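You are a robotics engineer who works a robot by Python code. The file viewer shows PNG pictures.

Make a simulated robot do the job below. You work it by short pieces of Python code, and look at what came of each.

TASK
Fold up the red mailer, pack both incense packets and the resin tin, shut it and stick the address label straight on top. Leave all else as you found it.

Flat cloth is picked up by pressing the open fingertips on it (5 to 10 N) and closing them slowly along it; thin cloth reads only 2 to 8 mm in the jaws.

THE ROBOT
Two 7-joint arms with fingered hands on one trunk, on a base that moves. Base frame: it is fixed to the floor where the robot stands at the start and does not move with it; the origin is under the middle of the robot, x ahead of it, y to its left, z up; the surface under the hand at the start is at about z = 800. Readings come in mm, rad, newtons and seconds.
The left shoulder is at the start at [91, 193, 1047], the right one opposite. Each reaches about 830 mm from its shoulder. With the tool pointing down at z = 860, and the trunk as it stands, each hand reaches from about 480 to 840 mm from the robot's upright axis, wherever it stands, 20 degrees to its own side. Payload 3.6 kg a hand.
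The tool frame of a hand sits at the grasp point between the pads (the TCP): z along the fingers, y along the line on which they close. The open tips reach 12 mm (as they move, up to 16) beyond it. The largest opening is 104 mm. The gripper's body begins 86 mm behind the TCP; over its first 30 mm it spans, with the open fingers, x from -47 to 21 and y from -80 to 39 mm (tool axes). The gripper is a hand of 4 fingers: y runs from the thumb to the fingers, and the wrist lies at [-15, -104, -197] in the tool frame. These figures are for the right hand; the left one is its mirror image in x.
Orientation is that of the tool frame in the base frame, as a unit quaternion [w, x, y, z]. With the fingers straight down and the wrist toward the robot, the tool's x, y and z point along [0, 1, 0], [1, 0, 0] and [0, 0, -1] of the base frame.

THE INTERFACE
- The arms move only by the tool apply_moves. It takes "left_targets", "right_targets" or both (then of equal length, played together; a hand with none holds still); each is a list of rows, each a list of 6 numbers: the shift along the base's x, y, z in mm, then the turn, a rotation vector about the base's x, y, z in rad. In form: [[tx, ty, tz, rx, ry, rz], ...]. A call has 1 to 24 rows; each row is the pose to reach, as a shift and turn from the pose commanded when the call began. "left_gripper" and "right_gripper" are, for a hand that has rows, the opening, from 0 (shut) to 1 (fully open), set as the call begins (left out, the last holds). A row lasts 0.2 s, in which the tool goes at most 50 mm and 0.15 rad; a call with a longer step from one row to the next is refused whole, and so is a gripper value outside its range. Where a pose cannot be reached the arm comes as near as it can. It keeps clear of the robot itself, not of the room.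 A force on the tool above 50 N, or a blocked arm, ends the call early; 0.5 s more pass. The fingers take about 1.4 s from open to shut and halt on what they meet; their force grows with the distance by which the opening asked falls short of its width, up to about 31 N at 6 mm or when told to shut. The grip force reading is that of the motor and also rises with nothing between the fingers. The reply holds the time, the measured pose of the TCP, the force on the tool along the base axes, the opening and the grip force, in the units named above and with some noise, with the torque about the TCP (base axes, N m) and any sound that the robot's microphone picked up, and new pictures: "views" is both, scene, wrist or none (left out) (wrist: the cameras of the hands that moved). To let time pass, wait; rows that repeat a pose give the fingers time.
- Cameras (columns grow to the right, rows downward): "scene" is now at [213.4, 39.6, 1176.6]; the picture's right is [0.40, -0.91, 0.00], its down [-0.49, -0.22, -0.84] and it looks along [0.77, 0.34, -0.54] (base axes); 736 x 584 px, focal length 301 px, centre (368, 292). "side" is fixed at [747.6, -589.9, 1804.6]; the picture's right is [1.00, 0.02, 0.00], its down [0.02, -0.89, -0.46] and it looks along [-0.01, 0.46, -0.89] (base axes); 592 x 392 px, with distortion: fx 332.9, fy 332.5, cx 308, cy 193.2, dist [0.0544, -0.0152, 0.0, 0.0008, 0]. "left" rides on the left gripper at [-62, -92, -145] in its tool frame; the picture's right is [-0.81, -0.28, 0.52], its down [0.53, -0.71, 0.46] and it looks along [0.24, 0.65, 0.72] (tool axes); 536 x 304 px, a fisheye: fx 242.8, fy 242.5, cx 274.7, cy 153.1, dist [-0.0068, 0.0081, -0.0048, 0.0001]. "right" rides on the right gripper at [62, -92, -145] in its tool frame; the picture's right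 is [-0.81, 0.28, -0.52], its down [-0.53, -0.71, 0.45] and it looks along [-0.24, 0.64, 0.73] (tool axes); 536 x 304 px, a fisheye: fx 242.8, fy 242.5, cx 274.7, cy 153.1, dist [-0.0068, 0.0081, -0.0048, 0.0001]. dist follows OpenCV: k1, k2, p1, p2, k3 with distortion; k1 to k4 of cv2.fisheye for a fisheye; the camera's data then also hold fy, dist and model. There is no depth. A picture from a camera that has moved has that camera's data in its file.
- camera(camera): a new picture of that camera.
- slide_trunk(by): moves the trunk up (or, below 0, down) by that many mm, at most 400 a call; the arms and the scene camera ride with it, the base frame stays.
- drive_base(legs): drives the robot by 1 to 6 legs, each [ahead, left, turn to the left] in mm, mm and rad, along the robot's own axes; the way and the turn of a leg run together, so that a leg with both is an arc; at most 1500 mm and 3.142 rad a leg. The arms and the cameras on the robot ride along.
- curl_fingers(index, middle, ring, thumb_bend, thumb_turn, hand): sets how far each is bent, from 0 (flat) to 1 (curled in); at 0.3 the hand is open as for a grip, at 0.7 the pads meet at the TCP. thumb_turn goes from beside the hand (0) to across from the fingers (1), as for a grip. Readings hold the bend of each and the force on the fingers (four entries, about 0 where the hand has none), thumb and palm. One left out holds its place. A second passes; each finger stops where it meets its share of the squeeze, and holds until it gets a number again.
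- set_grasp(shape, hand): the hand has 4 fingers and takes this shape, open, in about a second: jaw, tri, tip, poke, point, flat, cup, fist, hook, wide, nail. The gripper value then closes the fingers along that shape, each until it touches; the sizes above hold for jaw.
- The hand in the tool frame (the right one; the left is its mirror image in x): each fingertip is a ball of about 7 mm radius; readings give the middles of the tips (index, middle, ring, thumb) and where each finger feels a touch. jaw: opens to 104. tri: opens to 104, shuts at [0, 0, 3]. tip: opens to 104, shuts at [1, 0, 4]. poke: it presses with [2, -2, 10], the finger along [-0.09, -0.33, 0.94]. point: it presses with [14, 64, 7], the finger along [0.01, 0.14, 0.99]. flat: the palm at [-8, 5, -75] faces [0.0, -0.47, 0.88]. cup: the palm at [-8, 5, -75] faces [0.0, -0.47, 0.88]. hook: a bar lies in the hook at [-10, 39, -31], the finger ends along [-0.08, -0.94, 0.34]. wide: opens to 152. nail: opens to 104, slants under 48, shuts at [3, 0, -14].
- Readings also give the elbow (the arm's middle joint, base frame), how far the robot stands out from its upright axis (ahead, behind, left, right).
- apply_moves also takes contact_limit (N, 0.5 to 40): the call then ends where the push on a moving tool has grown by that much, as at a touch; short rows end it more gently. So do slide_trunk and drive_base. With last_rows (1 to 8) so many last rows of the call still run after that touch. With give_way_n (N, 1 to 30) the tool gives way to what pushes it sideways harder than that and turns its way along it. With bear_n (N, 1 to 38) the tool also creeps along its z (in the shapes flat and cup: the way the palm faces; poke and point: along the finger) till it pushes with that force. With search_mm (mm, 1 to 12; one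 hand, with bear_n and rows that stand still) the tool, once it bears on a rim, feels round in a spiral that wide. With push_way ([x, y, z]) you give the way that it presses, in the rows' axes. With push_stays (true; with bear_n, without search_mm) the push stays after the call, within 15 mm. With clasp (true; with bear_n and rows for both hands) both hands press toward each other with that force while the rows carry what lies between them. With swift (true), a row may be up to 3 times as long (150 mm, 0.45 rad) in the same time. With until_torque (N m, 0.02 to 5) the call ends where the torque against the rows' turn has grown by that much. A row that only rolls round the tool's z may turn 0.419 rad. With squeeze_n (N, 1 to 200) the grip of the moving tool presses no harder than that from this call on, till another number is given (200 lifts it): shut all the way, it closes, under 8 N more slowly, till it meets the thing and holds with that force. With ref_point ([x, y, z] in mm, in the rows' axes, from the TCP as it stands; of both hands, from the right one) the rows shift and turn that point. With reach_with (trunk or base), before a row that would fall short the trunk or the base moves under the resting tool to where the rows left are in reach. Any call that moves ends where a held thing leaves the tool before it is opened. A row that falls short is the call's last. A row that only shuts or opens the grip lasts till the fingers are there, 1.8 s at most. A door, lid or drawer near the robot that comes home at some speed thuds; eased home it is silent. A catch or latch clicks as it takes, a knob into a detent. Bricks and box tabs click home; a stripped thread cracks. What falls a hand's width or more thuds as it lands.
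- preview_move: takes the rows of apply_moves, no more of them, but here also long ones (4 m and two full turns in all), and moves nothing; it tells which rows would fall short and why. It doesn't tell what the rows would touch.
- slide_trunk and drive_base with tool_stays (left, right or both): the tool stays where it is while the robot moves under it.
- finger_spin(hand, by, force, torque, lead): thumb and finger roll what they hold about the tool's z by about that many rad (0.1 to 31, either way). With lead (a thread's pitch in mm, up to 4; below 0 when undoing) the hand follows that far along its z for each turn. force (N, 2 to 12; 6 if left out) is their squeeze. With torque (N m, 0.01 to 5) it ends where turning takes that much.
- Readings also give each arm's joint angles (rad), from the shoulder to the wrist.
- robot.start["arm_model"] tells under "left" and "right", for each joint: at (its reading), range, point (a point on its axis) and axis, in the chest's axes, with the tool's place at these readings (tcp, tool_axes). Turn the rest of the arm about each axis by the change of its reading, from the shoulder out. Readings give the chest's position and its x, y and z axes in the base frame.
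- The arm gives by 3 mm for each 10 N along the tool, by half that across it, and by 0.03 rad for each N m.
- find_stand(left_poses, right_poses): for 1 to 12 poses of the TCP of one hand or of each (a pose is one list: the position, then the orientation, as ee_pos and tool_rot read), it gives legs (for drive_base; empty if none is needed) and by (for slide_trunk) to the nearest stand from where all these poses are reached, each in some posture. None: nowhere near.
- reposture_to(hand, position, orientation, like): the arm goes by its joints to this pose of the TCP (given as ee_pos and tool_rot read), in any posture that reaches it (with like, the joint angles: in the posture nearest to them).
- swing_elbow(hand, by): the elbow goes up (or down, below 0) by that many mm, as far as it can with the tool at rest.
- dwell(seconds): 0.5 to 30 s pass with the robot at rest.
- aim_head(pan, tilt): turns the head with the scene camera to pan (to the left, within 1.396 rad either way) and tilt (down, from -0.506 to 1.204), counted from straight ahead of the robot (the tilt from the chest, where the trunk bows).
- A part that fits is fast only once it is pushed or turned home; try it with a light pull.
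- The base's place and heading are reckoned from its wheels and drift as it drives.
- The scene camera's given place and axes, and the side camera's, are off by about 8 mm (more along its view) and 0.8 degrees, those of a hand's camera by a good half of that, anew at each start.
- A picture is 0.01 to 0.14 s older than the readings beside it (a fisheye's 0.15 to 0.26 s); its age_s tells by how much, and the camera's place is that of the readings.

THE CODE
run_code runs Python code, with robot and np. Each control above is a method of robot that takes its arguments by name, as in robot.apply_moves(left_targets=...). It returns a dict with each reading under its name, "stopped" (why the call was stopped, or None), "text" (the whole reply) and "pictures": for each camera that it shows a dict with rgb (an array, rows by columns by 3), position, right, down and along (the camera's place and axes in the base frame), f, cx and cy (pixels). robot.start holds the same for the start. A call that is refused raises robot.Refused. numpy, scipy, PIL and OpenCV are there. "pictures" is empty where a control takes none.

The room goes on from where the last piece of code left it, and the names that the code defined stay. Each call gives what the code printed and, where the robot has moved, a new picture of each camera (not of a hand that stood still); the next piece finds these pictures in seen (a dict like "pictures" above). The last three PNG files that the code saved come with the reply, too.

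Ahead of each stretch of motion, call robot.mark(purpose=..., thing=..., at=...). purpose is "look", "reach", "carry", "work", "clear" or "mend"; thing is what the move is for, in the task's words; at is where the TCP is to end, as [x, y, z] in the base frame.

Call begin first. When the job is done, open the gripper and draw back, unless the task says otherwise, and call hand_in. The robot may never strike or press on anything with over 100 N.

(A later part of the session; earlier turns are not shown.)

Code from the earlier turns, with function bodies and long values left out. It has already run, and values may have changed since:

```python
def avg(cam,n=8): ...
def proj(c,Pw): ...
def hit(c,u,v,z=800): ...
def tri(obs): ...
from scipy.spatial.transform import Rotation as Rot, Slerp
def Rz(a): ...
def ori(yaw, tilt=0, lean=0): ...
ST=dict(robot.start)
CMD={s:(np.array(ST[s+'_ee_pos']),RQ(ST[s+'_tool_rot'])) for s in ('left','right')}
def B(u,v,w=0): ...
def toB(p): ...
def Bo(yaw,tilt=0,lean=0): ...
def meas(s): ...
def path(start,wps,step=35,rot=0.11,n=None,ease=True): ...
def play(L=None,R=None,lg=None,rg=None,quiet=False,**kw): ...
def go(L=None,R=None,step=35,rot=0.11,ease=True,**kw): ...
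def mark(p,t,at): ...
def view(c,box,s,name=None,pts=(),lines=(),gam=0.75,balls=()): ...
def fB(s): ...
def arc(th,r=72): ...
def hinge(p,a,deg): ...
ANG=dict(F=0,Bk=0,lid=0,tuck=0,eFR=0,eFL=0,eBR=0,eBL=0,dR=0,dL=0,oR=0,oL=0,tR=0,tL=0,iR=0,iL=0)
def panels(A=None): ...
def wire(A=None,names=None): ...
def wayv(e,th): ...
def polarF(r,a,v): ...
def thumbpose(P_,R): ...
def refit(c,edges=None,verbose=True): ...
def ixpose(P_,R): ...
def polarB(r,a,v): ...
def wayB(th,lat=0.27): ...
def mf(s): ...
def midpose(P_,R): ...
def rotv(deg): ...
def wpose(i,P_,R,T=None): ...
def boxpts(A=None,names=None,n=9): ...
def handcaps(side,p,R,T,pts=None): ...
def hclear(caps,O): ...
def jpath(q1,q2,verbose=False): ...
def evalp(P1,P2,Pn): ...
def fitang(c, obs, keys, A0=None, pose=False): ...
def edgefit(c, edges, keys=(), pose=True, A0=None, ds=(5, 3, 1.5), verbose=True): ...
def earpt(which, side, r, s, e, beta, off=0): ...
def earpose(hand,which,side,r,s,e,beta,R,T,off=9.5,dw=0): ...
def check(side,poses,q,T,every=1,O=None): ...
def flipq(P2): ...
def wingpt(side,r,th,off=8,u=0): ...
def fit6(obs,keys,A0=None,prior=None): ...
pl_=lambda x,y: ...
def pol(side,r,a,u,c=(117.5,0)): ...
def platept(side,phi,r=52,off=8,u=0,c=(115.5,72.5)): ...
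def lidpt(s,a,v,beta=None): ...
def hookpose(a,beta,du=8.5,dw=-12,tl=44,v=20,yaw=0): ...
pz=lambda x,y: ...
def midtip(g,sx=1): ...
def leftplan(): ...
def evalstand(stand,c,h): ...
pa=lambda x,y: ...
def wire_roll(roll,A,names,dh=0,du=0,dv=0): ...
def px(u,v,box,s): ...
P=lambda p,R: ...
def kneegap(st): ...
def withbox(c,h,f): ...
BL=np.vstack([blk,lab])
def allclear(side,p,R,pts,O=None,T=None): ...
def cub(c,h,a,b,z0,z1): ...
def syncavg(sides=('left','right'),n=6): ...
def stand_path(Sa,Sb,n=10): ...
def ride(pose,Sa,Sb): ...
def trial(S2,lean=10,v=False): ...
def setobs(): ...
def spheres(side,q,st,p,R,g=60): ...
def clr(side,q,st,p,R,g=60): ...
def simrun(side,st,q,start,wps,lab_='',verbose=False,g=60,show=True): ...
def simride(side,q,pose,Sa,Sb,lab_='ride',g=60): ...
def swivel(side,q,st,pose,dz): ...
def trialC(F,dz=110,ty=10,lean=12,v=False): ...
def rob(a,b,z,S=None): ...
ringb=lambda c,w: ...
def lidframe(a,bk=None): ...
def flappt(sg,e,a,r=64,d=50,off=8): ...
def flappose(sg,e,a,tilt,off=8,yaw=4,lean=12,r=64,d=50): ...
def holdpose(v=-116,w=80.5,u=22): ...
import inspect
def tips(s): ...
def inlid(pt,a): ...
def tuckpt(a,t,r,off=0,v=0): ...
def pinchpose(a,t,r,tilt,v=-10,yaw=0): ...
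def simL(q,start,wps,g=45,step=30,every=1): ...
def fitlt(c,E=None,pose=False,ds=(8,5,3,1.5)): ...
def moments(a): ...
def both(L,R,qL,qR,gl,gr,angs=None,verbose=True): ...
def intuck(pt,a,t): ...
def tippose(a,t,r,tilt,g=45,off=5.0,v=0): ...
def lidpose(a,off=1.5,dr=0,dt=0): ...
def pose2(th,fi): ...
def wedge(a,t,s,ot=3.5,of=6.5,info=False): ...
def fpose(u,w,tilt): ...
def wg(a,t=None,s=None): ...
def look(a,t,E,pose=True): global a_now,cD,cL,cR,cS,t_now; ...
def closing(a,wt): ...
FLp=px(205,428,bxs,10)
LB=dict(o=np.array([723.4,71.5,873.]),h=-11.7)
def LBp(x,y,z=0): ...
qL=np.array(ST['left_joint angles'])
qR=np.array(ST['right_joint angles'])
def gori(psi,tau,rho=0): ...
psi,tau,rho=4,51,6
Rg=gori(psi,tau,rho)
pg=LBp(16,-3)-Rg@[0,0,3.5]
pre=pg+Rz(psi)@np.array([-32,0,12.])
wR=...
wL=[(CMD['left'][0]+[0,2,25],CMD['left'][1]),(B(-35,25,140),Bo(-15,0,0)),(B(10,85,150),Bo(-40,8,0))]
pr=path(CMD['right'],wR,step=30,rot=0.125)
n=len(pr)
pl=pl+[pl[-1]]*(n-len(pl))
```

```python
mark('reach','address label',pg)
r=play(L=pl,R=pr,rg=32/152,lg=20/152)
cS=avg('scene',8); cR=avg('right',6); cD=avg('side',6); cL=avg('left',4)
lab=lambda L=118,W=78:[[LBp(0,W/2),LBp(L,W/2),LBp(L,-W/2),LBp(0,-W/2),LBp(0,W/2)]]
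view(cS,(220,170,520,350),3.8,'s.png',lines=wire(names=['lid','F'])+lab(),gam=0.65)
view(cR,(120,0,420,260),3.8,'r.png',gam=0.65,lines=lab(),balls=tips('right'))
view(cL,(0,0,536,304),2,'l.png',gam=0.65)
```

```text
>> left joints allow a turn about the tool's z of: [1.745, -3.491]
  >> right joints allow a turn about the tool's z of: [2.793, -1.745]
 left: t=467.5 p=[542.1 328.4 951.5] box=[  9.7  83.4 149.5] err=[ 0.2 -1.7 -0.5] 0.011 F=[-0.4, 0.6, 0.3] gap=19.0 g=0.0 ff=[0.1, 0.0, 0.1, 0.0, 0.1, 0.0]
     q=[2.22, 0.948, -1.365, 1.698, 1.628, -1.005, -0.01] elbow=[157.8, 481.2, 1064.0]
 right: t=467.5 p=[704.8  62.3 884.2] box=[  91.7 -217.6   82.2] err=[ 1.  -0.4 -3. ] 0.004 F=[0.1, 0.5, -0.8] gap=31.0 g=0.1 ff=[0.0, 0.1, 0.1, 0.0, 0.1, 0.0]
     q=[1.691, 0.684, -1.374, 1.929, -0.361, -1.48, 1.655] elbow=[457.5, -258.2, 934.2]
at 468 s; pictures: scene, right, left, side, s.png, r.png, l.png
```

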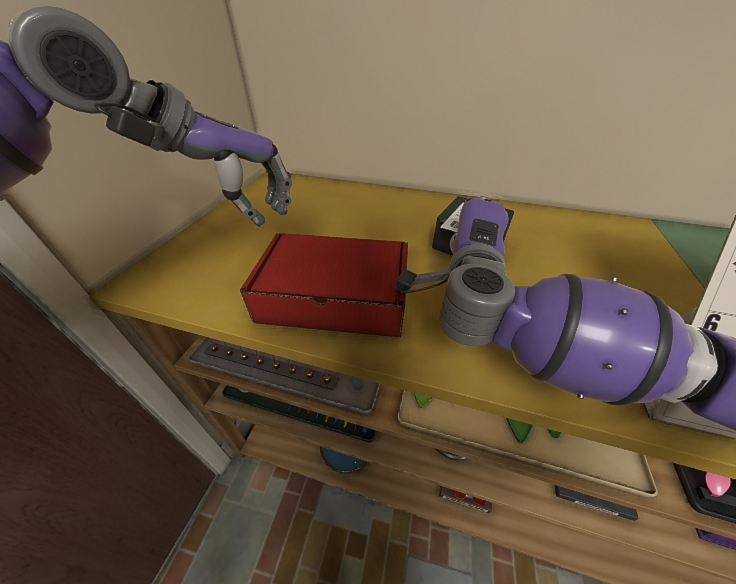

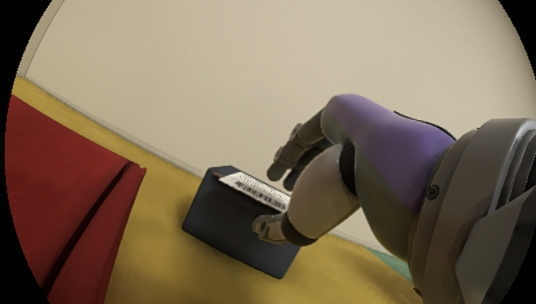

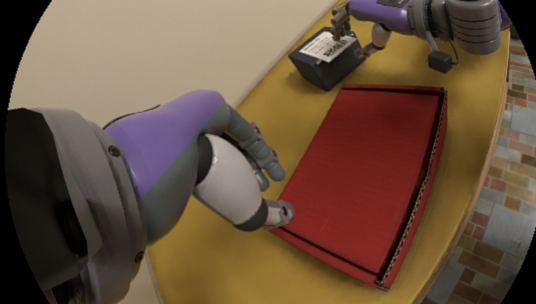

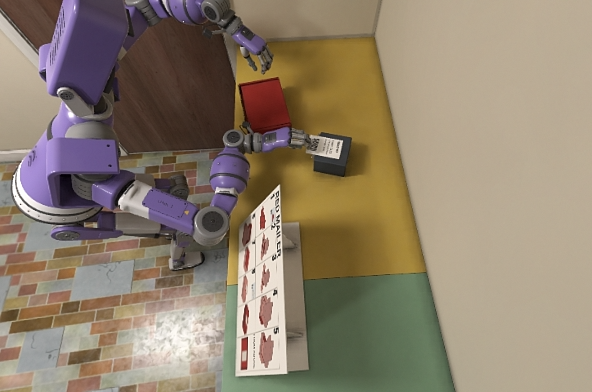

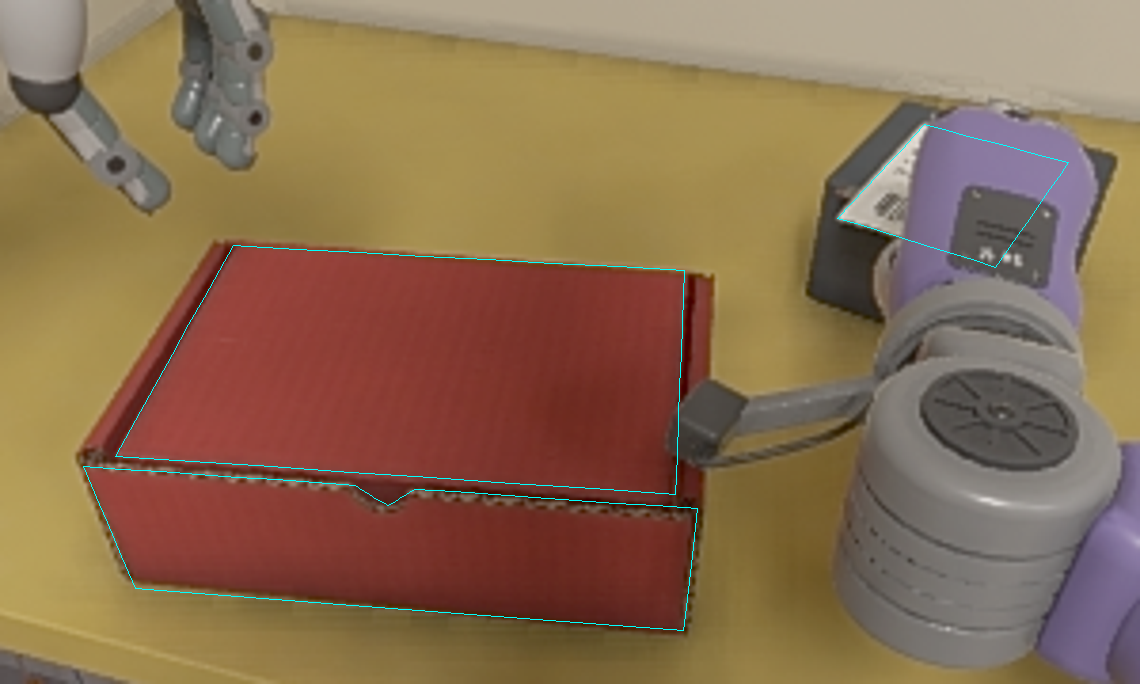

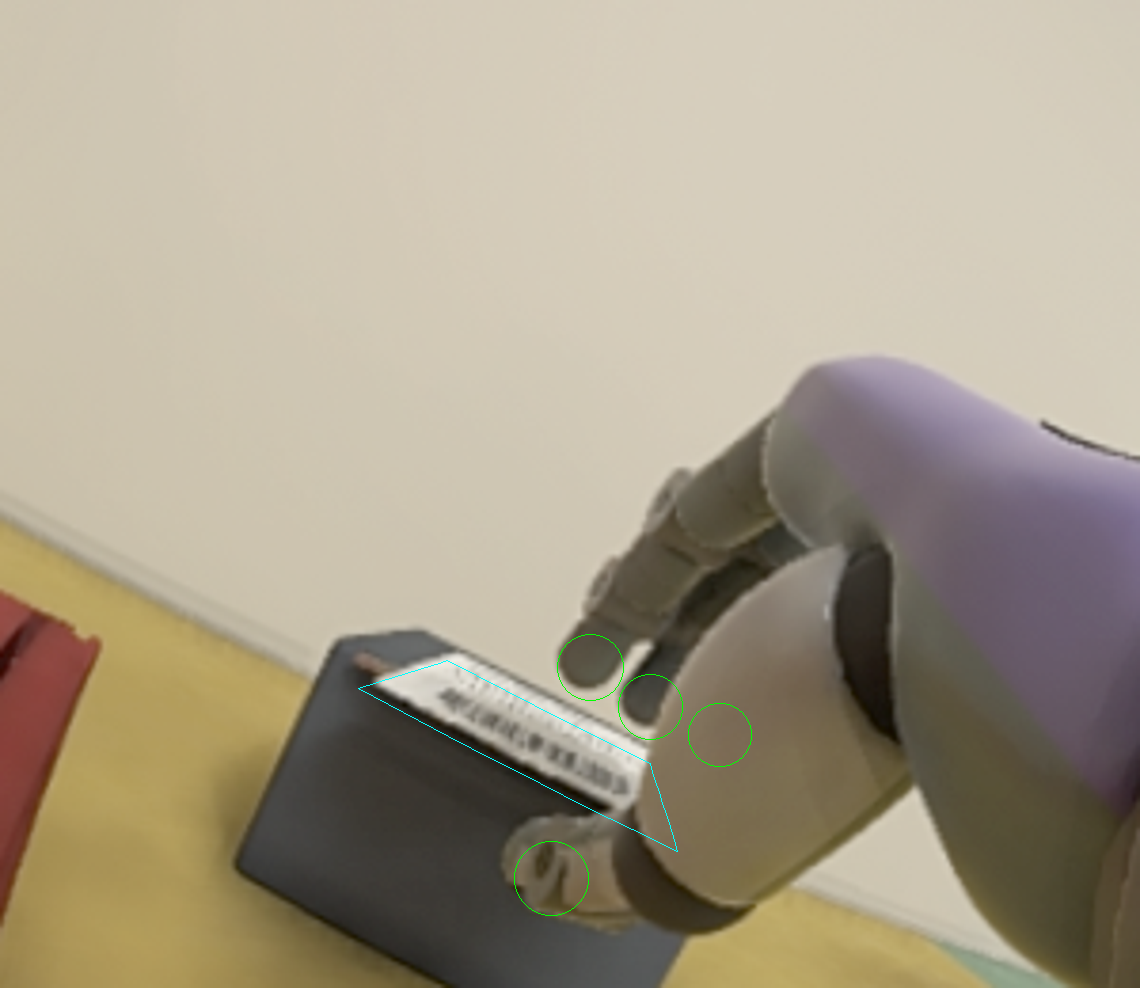

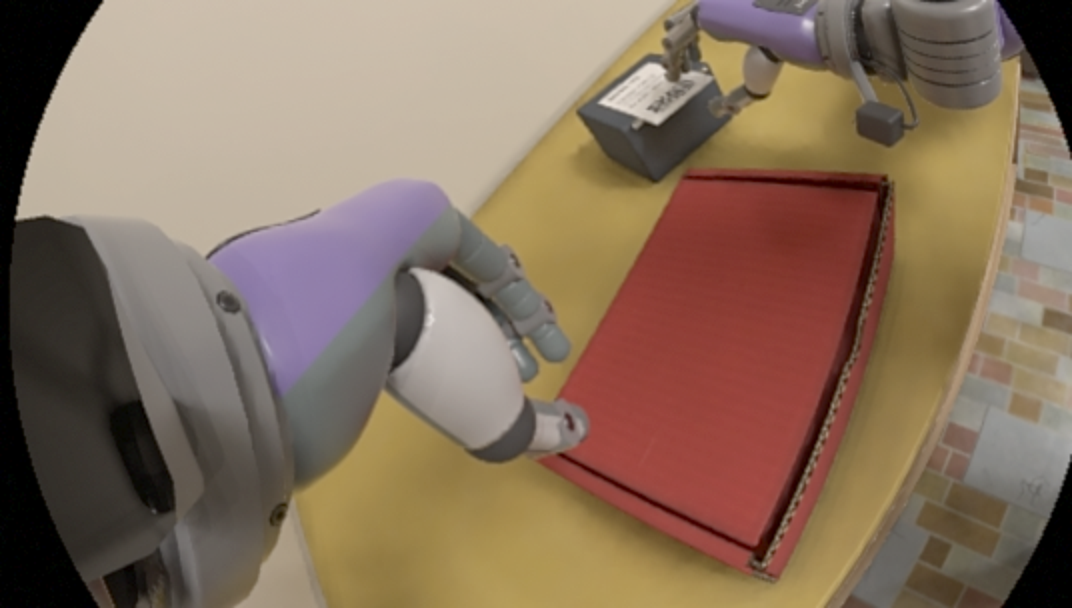

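```python
pg2=pg+np.array([-1,0.3,2.5])
r=go(R=[(pg2+Rz(psi)@np.array([-12,0,1.5]),Rg),(pg2,Rg)],step=12,rot=0.1,ease=False)
def inlab(p): return (Rz(LB['h']).T@(p-LB['o'])).round(1)
print([inlab(t) for t in tips('right')])
cR=avg('right',6); cL=avg('left',8)
view(cR,(150,90,400,280),4.6,'r.png',gam=0.6,lines=lab(),balls=tips('right'))
view(cL,(280,0,420,100),8,'l.png',gam=0.65)
```

```text
>> right joints allow a turn about the tool's z of: [2.793, -1.745]
 right: t=468.7 p=[735.6  68.3 876.2] box=[ 122.9 -220.4   74.2] err=[ 0.8  3.1 -1.5] 0.004 F=[0.5, -0.1, 0.5] gap=31.0 g=0.0 ff=[0.1, 0.1, 0.0, 0.0, 0.0, 0.0]
     q=[1.71, 0.656, -1.381, 1.794, -0.356, -1.381, 1.691] elbow=[461.7, -250.9, 936.6]
[array([28.8,  8.4, 19.3]), array([32.3, -7.1, 17.4]), array([ 34.7, -24. ,  18.7]), array([  0.1,  -2.6, -17.6])]
at 469 s; pictures: scene, right, side, r.png, l.png
```

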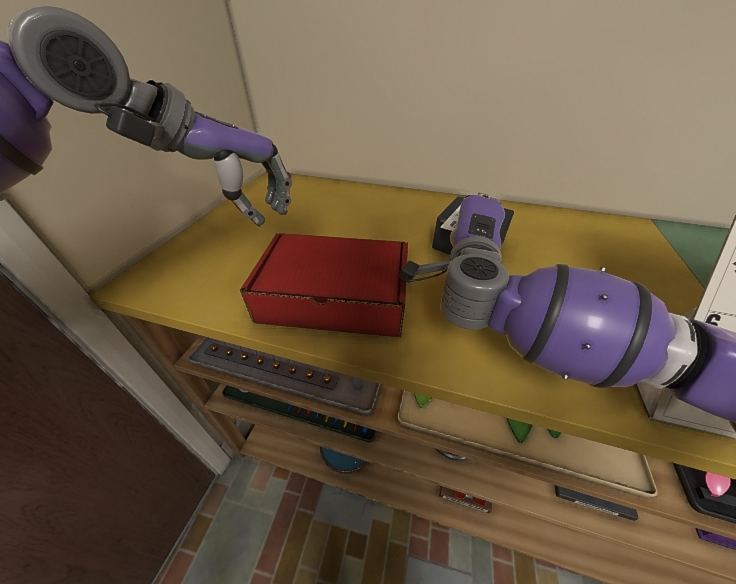

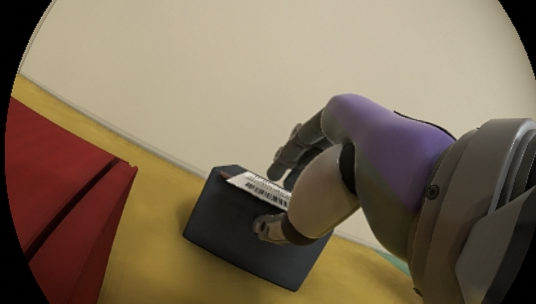

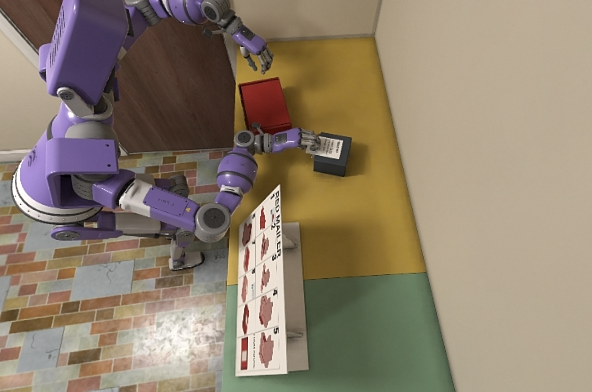

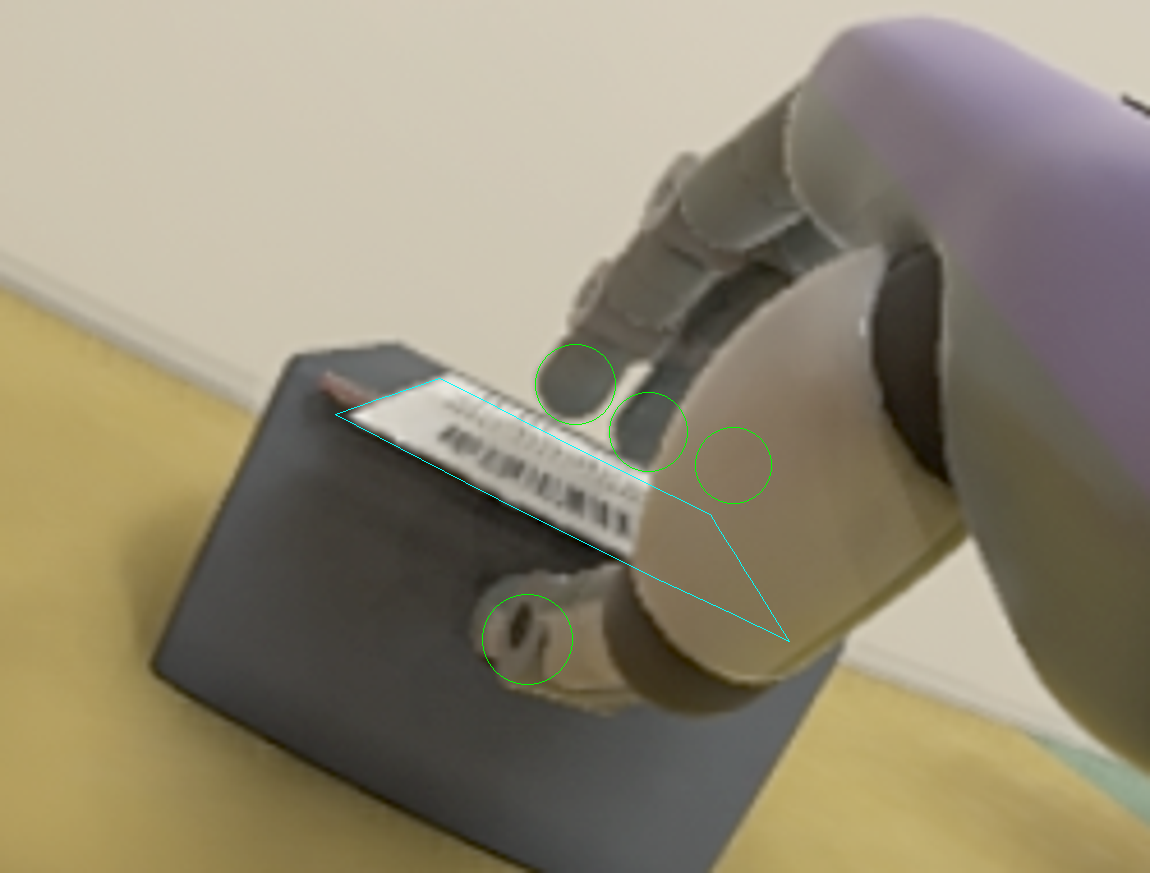

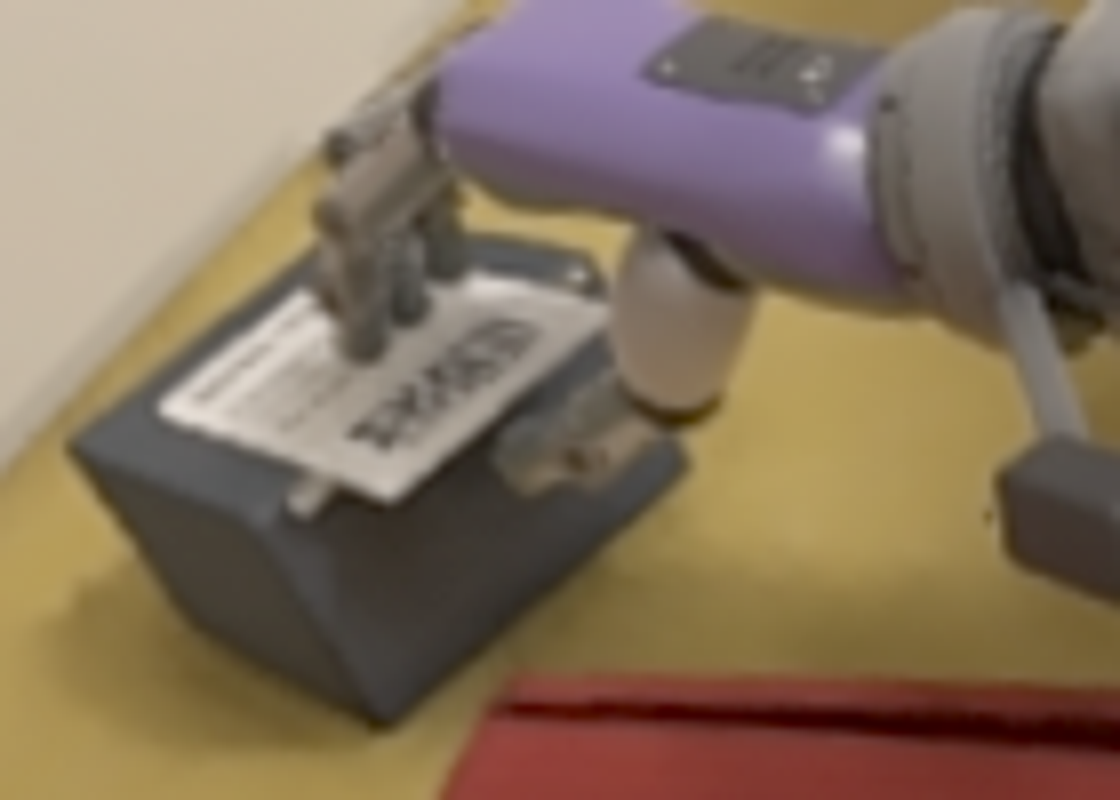

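```python
bL=(280,0,420,100); bR=(150,90,400,280)
T_=tips('right')
dl=np.mean([np.array(px(520,458,bL,8))-proj(cL,T_[3]),np.array(px(364,338,bL,8))-proj(cL,T_[0])],0); print('left cam bias',dl)
print(np.array(px(520,458,bL,8))-proj(cL,T_[3]),np.array(px(364,338,bL,8))-proj(cL,T_[0]))
dr=np.array(px(574,381,bR,4.6))-proj(cR,T_[0]); print('right bias',dr)
for nm_,l_,r_ in (('FL',(392,504),(350,416)),('BL',(160,410),(445,375))):
    o=tri([(cL,*(np.array(px(*l_,bL,8))-dl)),(cR,*(np.array(px(*r_,bR,4.6))-dr))]); print(nm_,o, inlab(o[0] if isinstance(o,tuple) else o))
print('bar end',tri([(cL,*(np.array(px(300,505,bL,8))-dl)),(cR,*(np.array(px(328,385,bR,4.6))-dr))]))
```

```text
left cam bias [-2.59 -0.82]
[-3.77 -0.84] [-1.42 -0.8 ]
right bias [-0.33 -0.69]
FL (array([723.68, 108.08, 874.14]), [0.7, 0.7]) [-7.1 35.9  1.1]
BL (array([828.99,  85.97, 875.8 ]), [0.3, 0.3]) [100.5  35.6   2.8]
bar end (array([751.27, 111.97, 873.  ]), [0.1, 0.1])
at 469 s; pictures: none, as the robot has not moved
```

```python
pg3=pg2+Rz(LB['h'])@np.array([-2,0,0.3])
r=play(R=[(pg3,Rg)]*3,rg=0,squeeze_n=10)
print([inlab(t) for t in tips('right')]); print(ST['right_wrist_torque'])
cR=avg('right',6); cL=avg('left',8)
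view(cR,(150,90,400,280),4.6,'r.png',gam=0.6,lines=lab(),balls=tips('right'))
view(cL,(280,0,420,100),8,'l.png',gam=0.65)
```

```text
>> right joints allow a turn about the tool's z of: [2.793, -1.745]
 right: t=469.8 p=[734.5  68.5 878.4] box=[ 121.9 -219.9   76.4] err=[1.7 2.9 0.4] 0.003 F=[-0.2, 0.0, 2.6] gap=3.3 g=3.7 ff=[2.1, 1.1, 0.2, 0.0, 1.2, 0.0]
     q=[1.709, 0.656, -1.379, 1.798, -0.358, -1.386, 1.688] elbow=[455.9, -250.3, 935.7]
     right_mean force [-0.03, -0.13, 0.7]
     right_touch [[6.1, 4.0, 7.9], [-14.7, 8.6, 11.7], None, [1.1, -10.3, -11.0]]
[array([19.5,  7.4, 10.3]), array([25.4, -8.6, 10.9]), array([ 24.9, -25.2,  10.9]), array([ 6.6, -0.5, -6.4])]
[0.0, -0.05, 0.03]
at 470 s; pictures: scene, right, side, r.png, l.png
```

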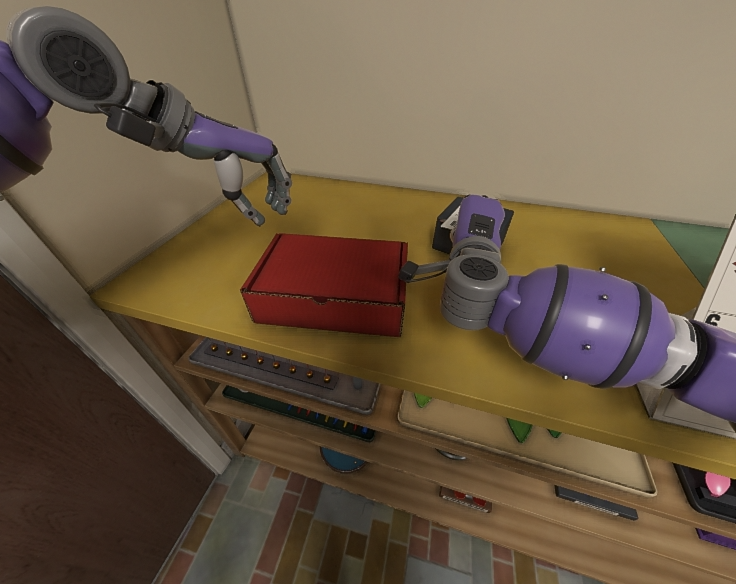

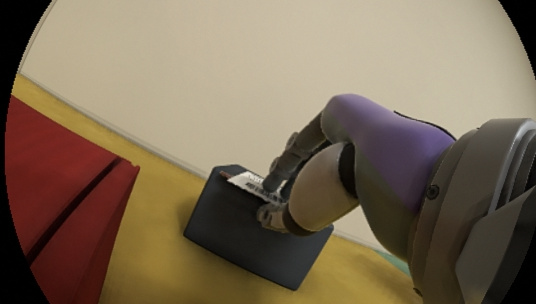

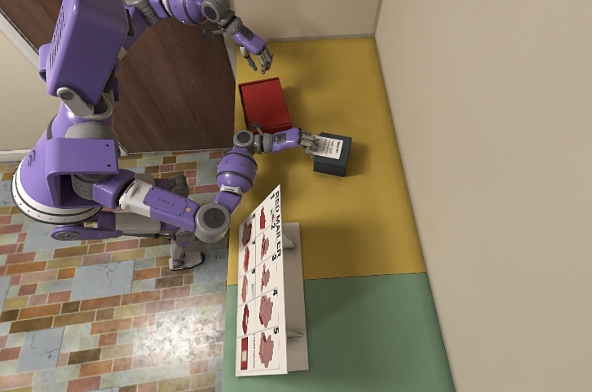

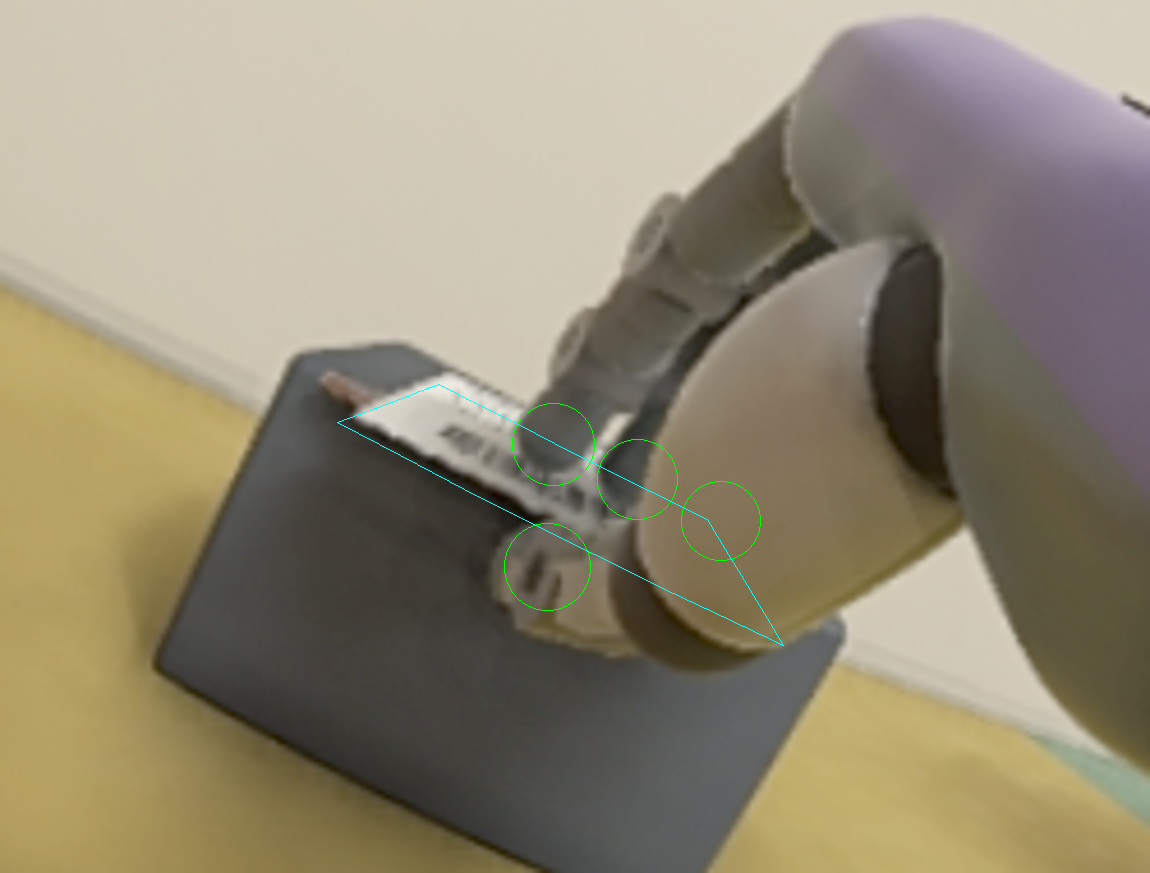

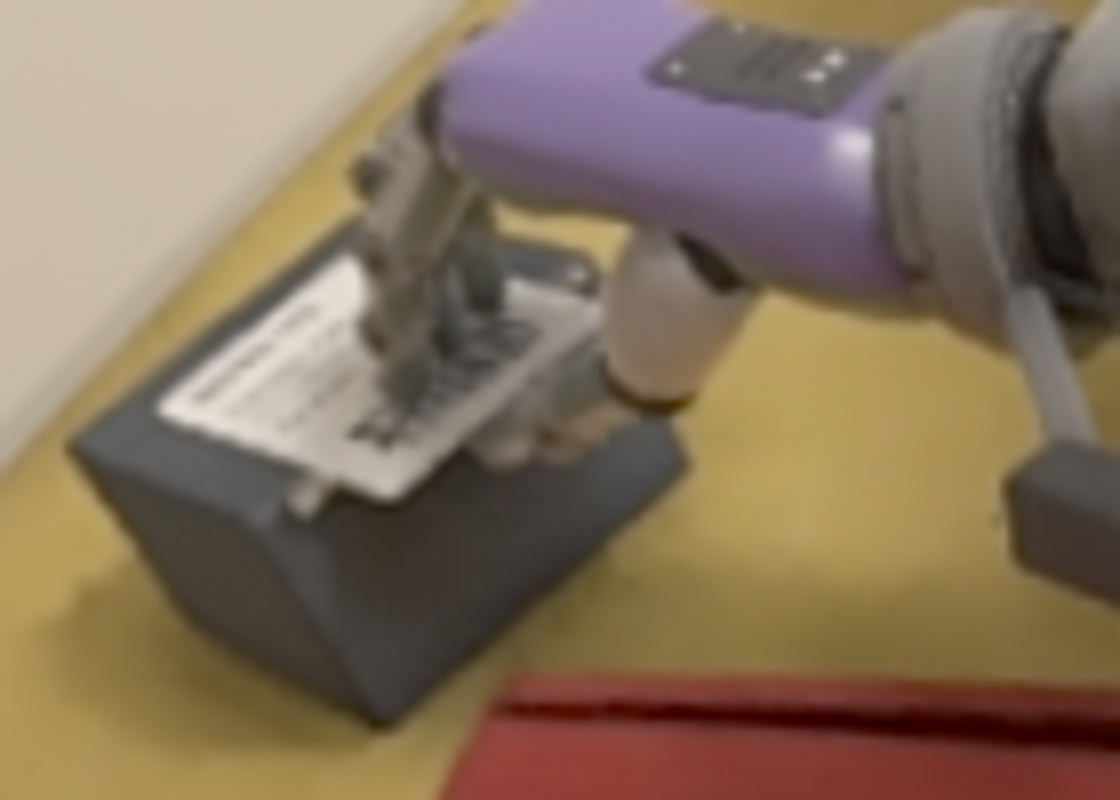

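```python
e1=Rz(LB['h'])@np.array([1.,0,0])
def lp(back,upz,tau_,rho_=6,psi_=4):
    R=gori(psi_,tau_,rho_); return (pg3+Rg@[0,0,3.5]-e1*back+[0,0,upz]-R@[0,0,3.5],R)
rows=[lp(0,2,51),lp(0,4,51.5),lp(0.5,8,52.5),lp(1,12,53.5),lp(2,17,55),lp(3,22,56.5),lp(4,27,58),lp(5,32,59.5)]
mark('carry','address label',B(-45,-17,100))
r=play(R=rows,contact_limit=7)
print([inlab(t) for t in tips('right')]); print(ST['right_wrist_torque'])
cR=avg('right',6); cL=avg('left',8); cD=avg('side',6)
view(cR,(150,90,400,280),4.6,'r.png',gam=0.6,balls=tips('right'))
view(cL,(280,0,420,100),8,'l.png',gam=0.65)
view(cD,(285,105,365,185),11,'sd.png',gam=0.7)
```

```text
>> right joints allow a turn about the tool's z of: [2.793, -1.92]
 right: t=472.0 p=[729.6  68.9 909. ] box=[ 117.3 -218.2  107. ] err=[ 2.   2.3 -0.6] 0.004 F=[-0.1, -0.3, -0.3] gap=1.8 g=9.6 ff=[4.3, 1.7, 0.0, 0.0, 6.2, 0.0]
     q=[1.702, 0.648, -1.386, 1.824, -0.515, -1.438, 1.707] elbow=[457.8, -247.9, 930.7]
     right_touch [[6.2, -0.8, 2.5], [-11.3, 2.2, 2.1], None, [0.6, -0.6, 1.8]]
[array([10.6,  5.7, 37.8]), array([15.6, -9.3, 39.8]), array([ 15.2, -28.4,  37.8]), array([ 4.5, -0.3, 29.8])]
[0.03, -0.01, -0.03]
at 472 s; pictures: scene, right, side, r.png, l.png, sd.png
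```

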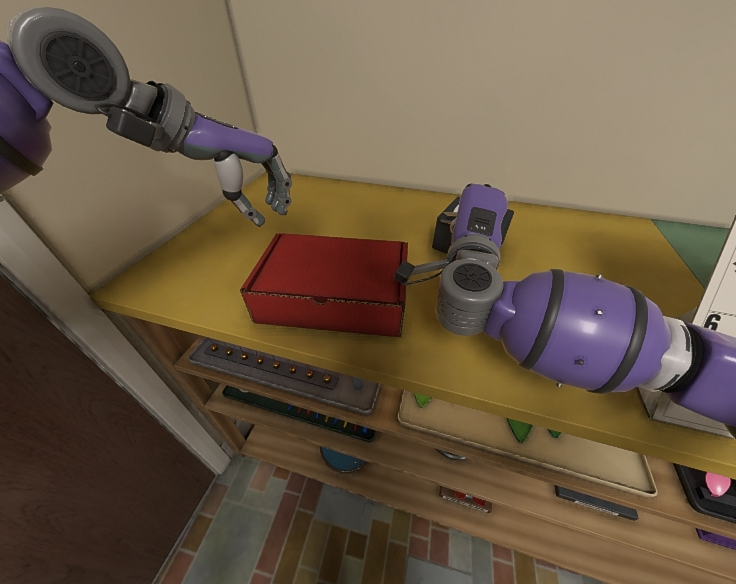

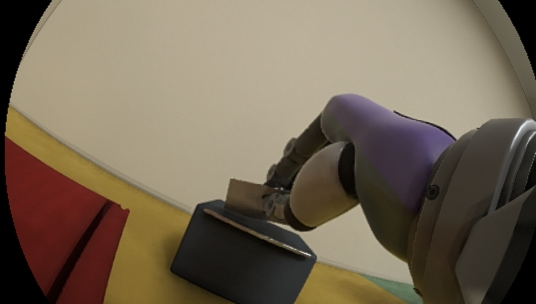

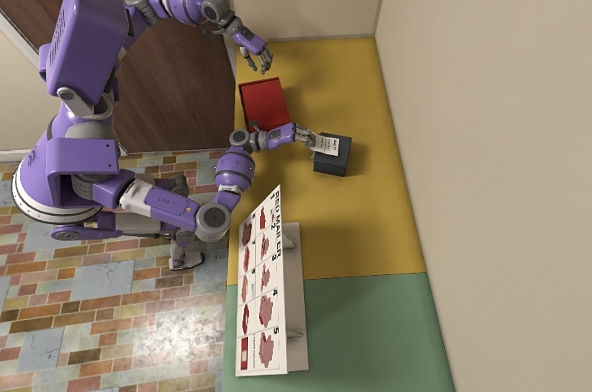

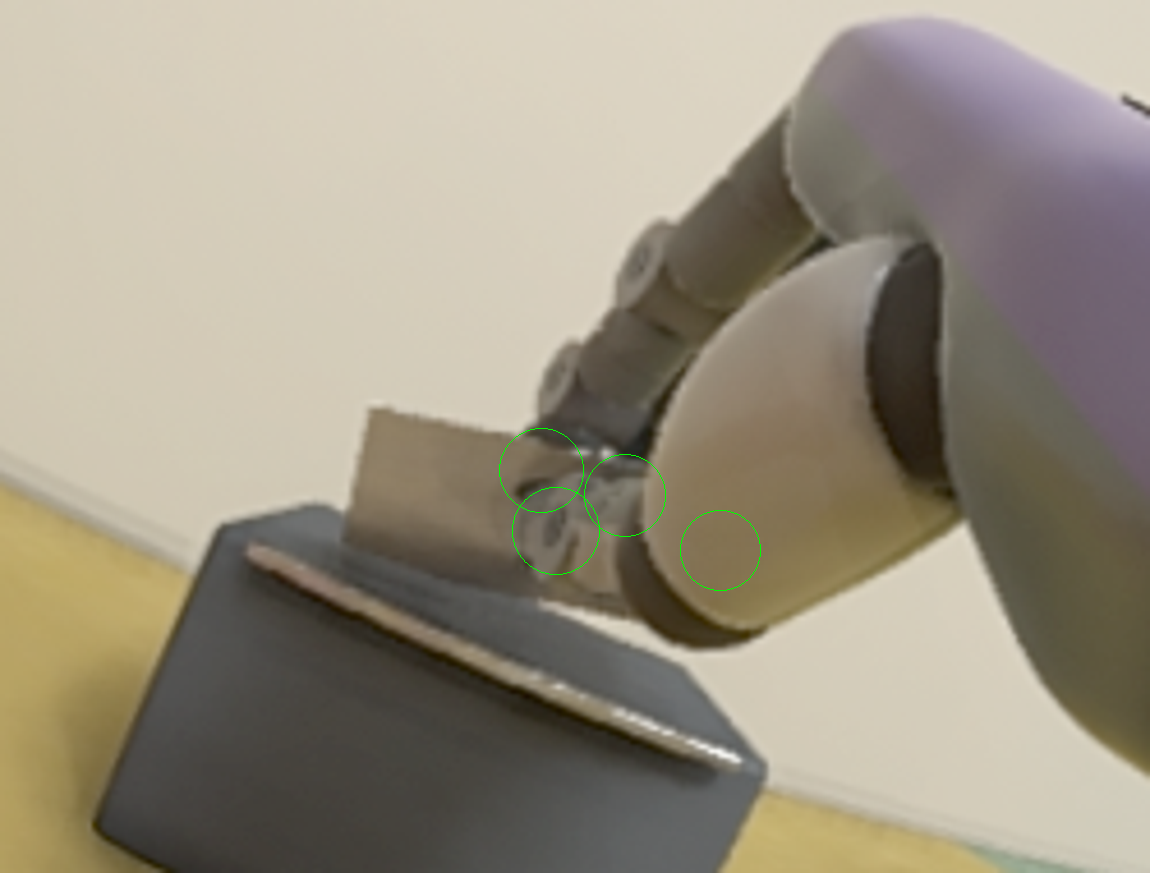

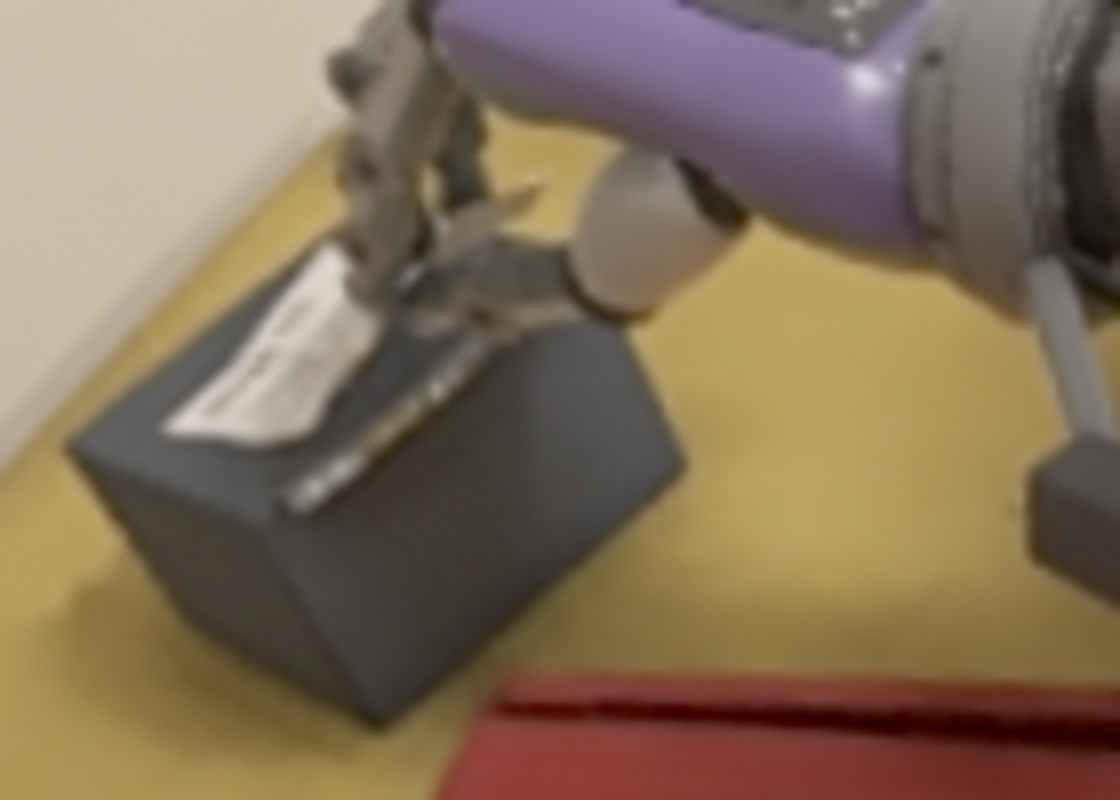

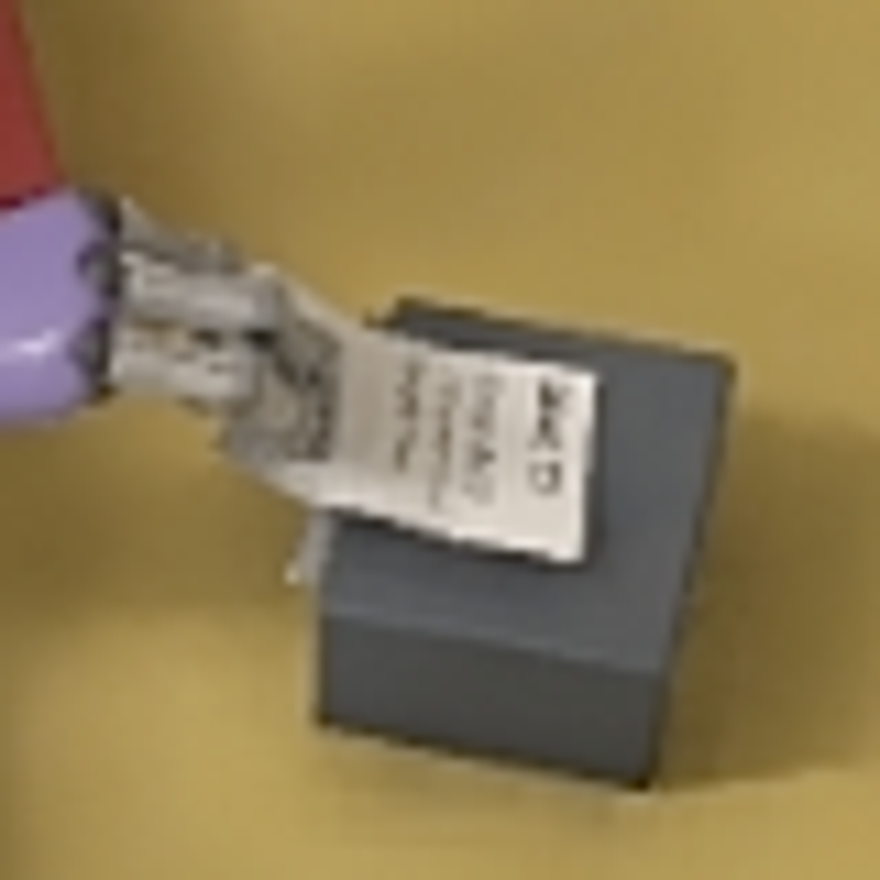

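```python
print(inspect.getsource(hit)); print(ST['right_fingertips'],ST['right_touch'])
pT,RT=meas('right')
def ray(c,u,v):
    a=hit(c,u,v,c['position'][2]-100); b=hit(c,u,v,c['position'][2]+100)
    for q in (a,b):
        d=q-c['position']; d/=np.linalg.norm(d)
        if d@np.array(c['along'])>0: return d
def hitpl(c,uv,p,n):
    d=ray(c,*uv); return c['position']+d*((p-c['position'])@n)/(d@n)
Ft=np.array(ST['right_fingertips']); ax=Ft[0]-Ft[1]; ax/=np.linalg.norm(ax); w_=Ft[0]-Ft[3]; nL=w_-ax*(w_@ax); print('sep',np.linalg.norm(nL)); nL/=np.linalg.norm(nL); print('normal tool',nL,'world',RT@nL)
p_pl=pT+RT@(Ft[3]+nL*6)
for nn in (nL,np.array([0.17,0.985,0]),np.array([0,1.,0])):
    P_=[RT.T@(hitpl(cR,np.array(px(*q,bR,4.6))-dr,p_pl,RT@nn)-pT) for q in ((370,407),(525,435),(352,495))]
    e=P_[1]-P_[0]; f=P_[2]-P_[0]; print(nn,[q.round(1) for q in P_],(e/np.linalg.norm(e)).round(2),(f/np.linalg.norm(f)).round(2))
view(cR,(210,160,320,240),10,'r.png',gam=0.6)
```

```text
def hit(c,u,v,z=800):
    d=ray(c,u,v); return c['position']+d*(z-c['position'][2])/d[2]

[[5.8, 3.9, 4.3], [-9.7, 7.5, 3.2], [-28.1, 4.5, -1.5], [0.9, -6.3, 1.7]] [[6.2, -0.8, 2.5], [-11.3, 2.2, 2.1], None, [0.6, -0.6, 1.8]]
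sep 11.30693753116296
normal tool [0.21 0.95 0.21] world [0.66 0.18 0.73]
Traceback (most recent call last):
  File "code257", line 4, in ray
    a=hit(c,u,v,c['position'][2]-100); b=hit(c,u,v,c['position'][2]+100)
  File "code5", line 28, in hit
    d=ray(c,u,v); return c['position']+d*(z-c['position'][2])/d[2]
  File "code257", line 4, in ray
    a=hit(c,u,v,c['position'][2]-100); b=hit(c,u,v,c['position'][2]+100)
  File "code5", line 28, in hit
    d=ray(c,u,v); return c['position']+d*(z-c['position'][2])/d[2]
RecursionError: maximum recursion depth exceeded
at 472 s; pictures: none, as the robot has not moved
```

```python
import linecache,re
src=''.join(linecache.getlines('code5')); m=re.search(r'def ray\(.*?(?=\ndef )',src,re.S); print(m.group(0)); exec(m.group(0))
print(hit(cS,*FLp,873))
for nn in (nL,np.array([0.17,0.985,0]),np.array([0,1.,0])):
    P_=[RT.T@(hitpl(cR,np.array(px(*q,bR,4.6))-dr,p_pl,RT@nn)-pT) for q in ((370,407),(525,435),(352,495))]
    e=P_[1]-P_[0]; f=P_[2]-P_[0]; print(nn,[q.round(1) for q in P_],(e/np.linalg.norm(e)).round(2),(f/np.linalg.norm(f)).round(2))
view(cR,(210,160,320,240),10,'r.png',gam=0.6)
```

```text
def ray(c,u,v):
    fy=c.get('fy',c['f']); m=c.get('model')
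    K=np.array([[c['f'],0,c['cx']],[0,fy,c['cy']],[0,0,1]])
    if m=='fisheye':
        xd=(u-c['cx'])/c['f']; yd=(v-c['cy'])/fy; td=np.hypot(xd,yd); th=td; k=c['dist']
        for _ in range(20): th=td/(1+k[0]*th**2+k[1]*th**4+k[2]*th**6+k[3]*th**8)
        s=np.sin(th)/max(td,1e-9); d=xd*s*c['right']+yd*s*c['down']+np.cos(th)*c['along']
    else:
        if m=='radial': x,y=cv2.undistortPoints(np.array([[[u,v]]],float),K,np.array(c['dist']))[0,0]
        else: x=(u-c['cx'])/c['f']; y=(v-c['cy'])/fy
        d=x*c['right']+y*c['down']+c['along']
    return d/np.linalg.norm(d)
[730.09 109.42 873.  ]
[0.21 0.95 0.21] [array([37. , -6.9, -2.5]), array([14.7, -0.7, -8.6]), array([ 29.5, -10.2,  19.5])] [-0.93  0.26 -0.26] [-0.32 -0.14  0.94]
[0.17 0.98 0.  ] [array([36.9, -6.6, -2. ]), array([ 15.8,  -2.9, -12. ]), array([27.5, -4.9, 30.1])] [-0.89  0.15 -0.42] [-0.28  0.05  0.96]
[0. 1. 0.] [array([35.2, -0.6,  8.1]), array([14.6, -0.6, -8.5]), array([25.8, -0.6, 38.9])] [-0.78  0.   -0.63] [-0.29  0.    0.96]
at 472 s; pictures: r.png
```

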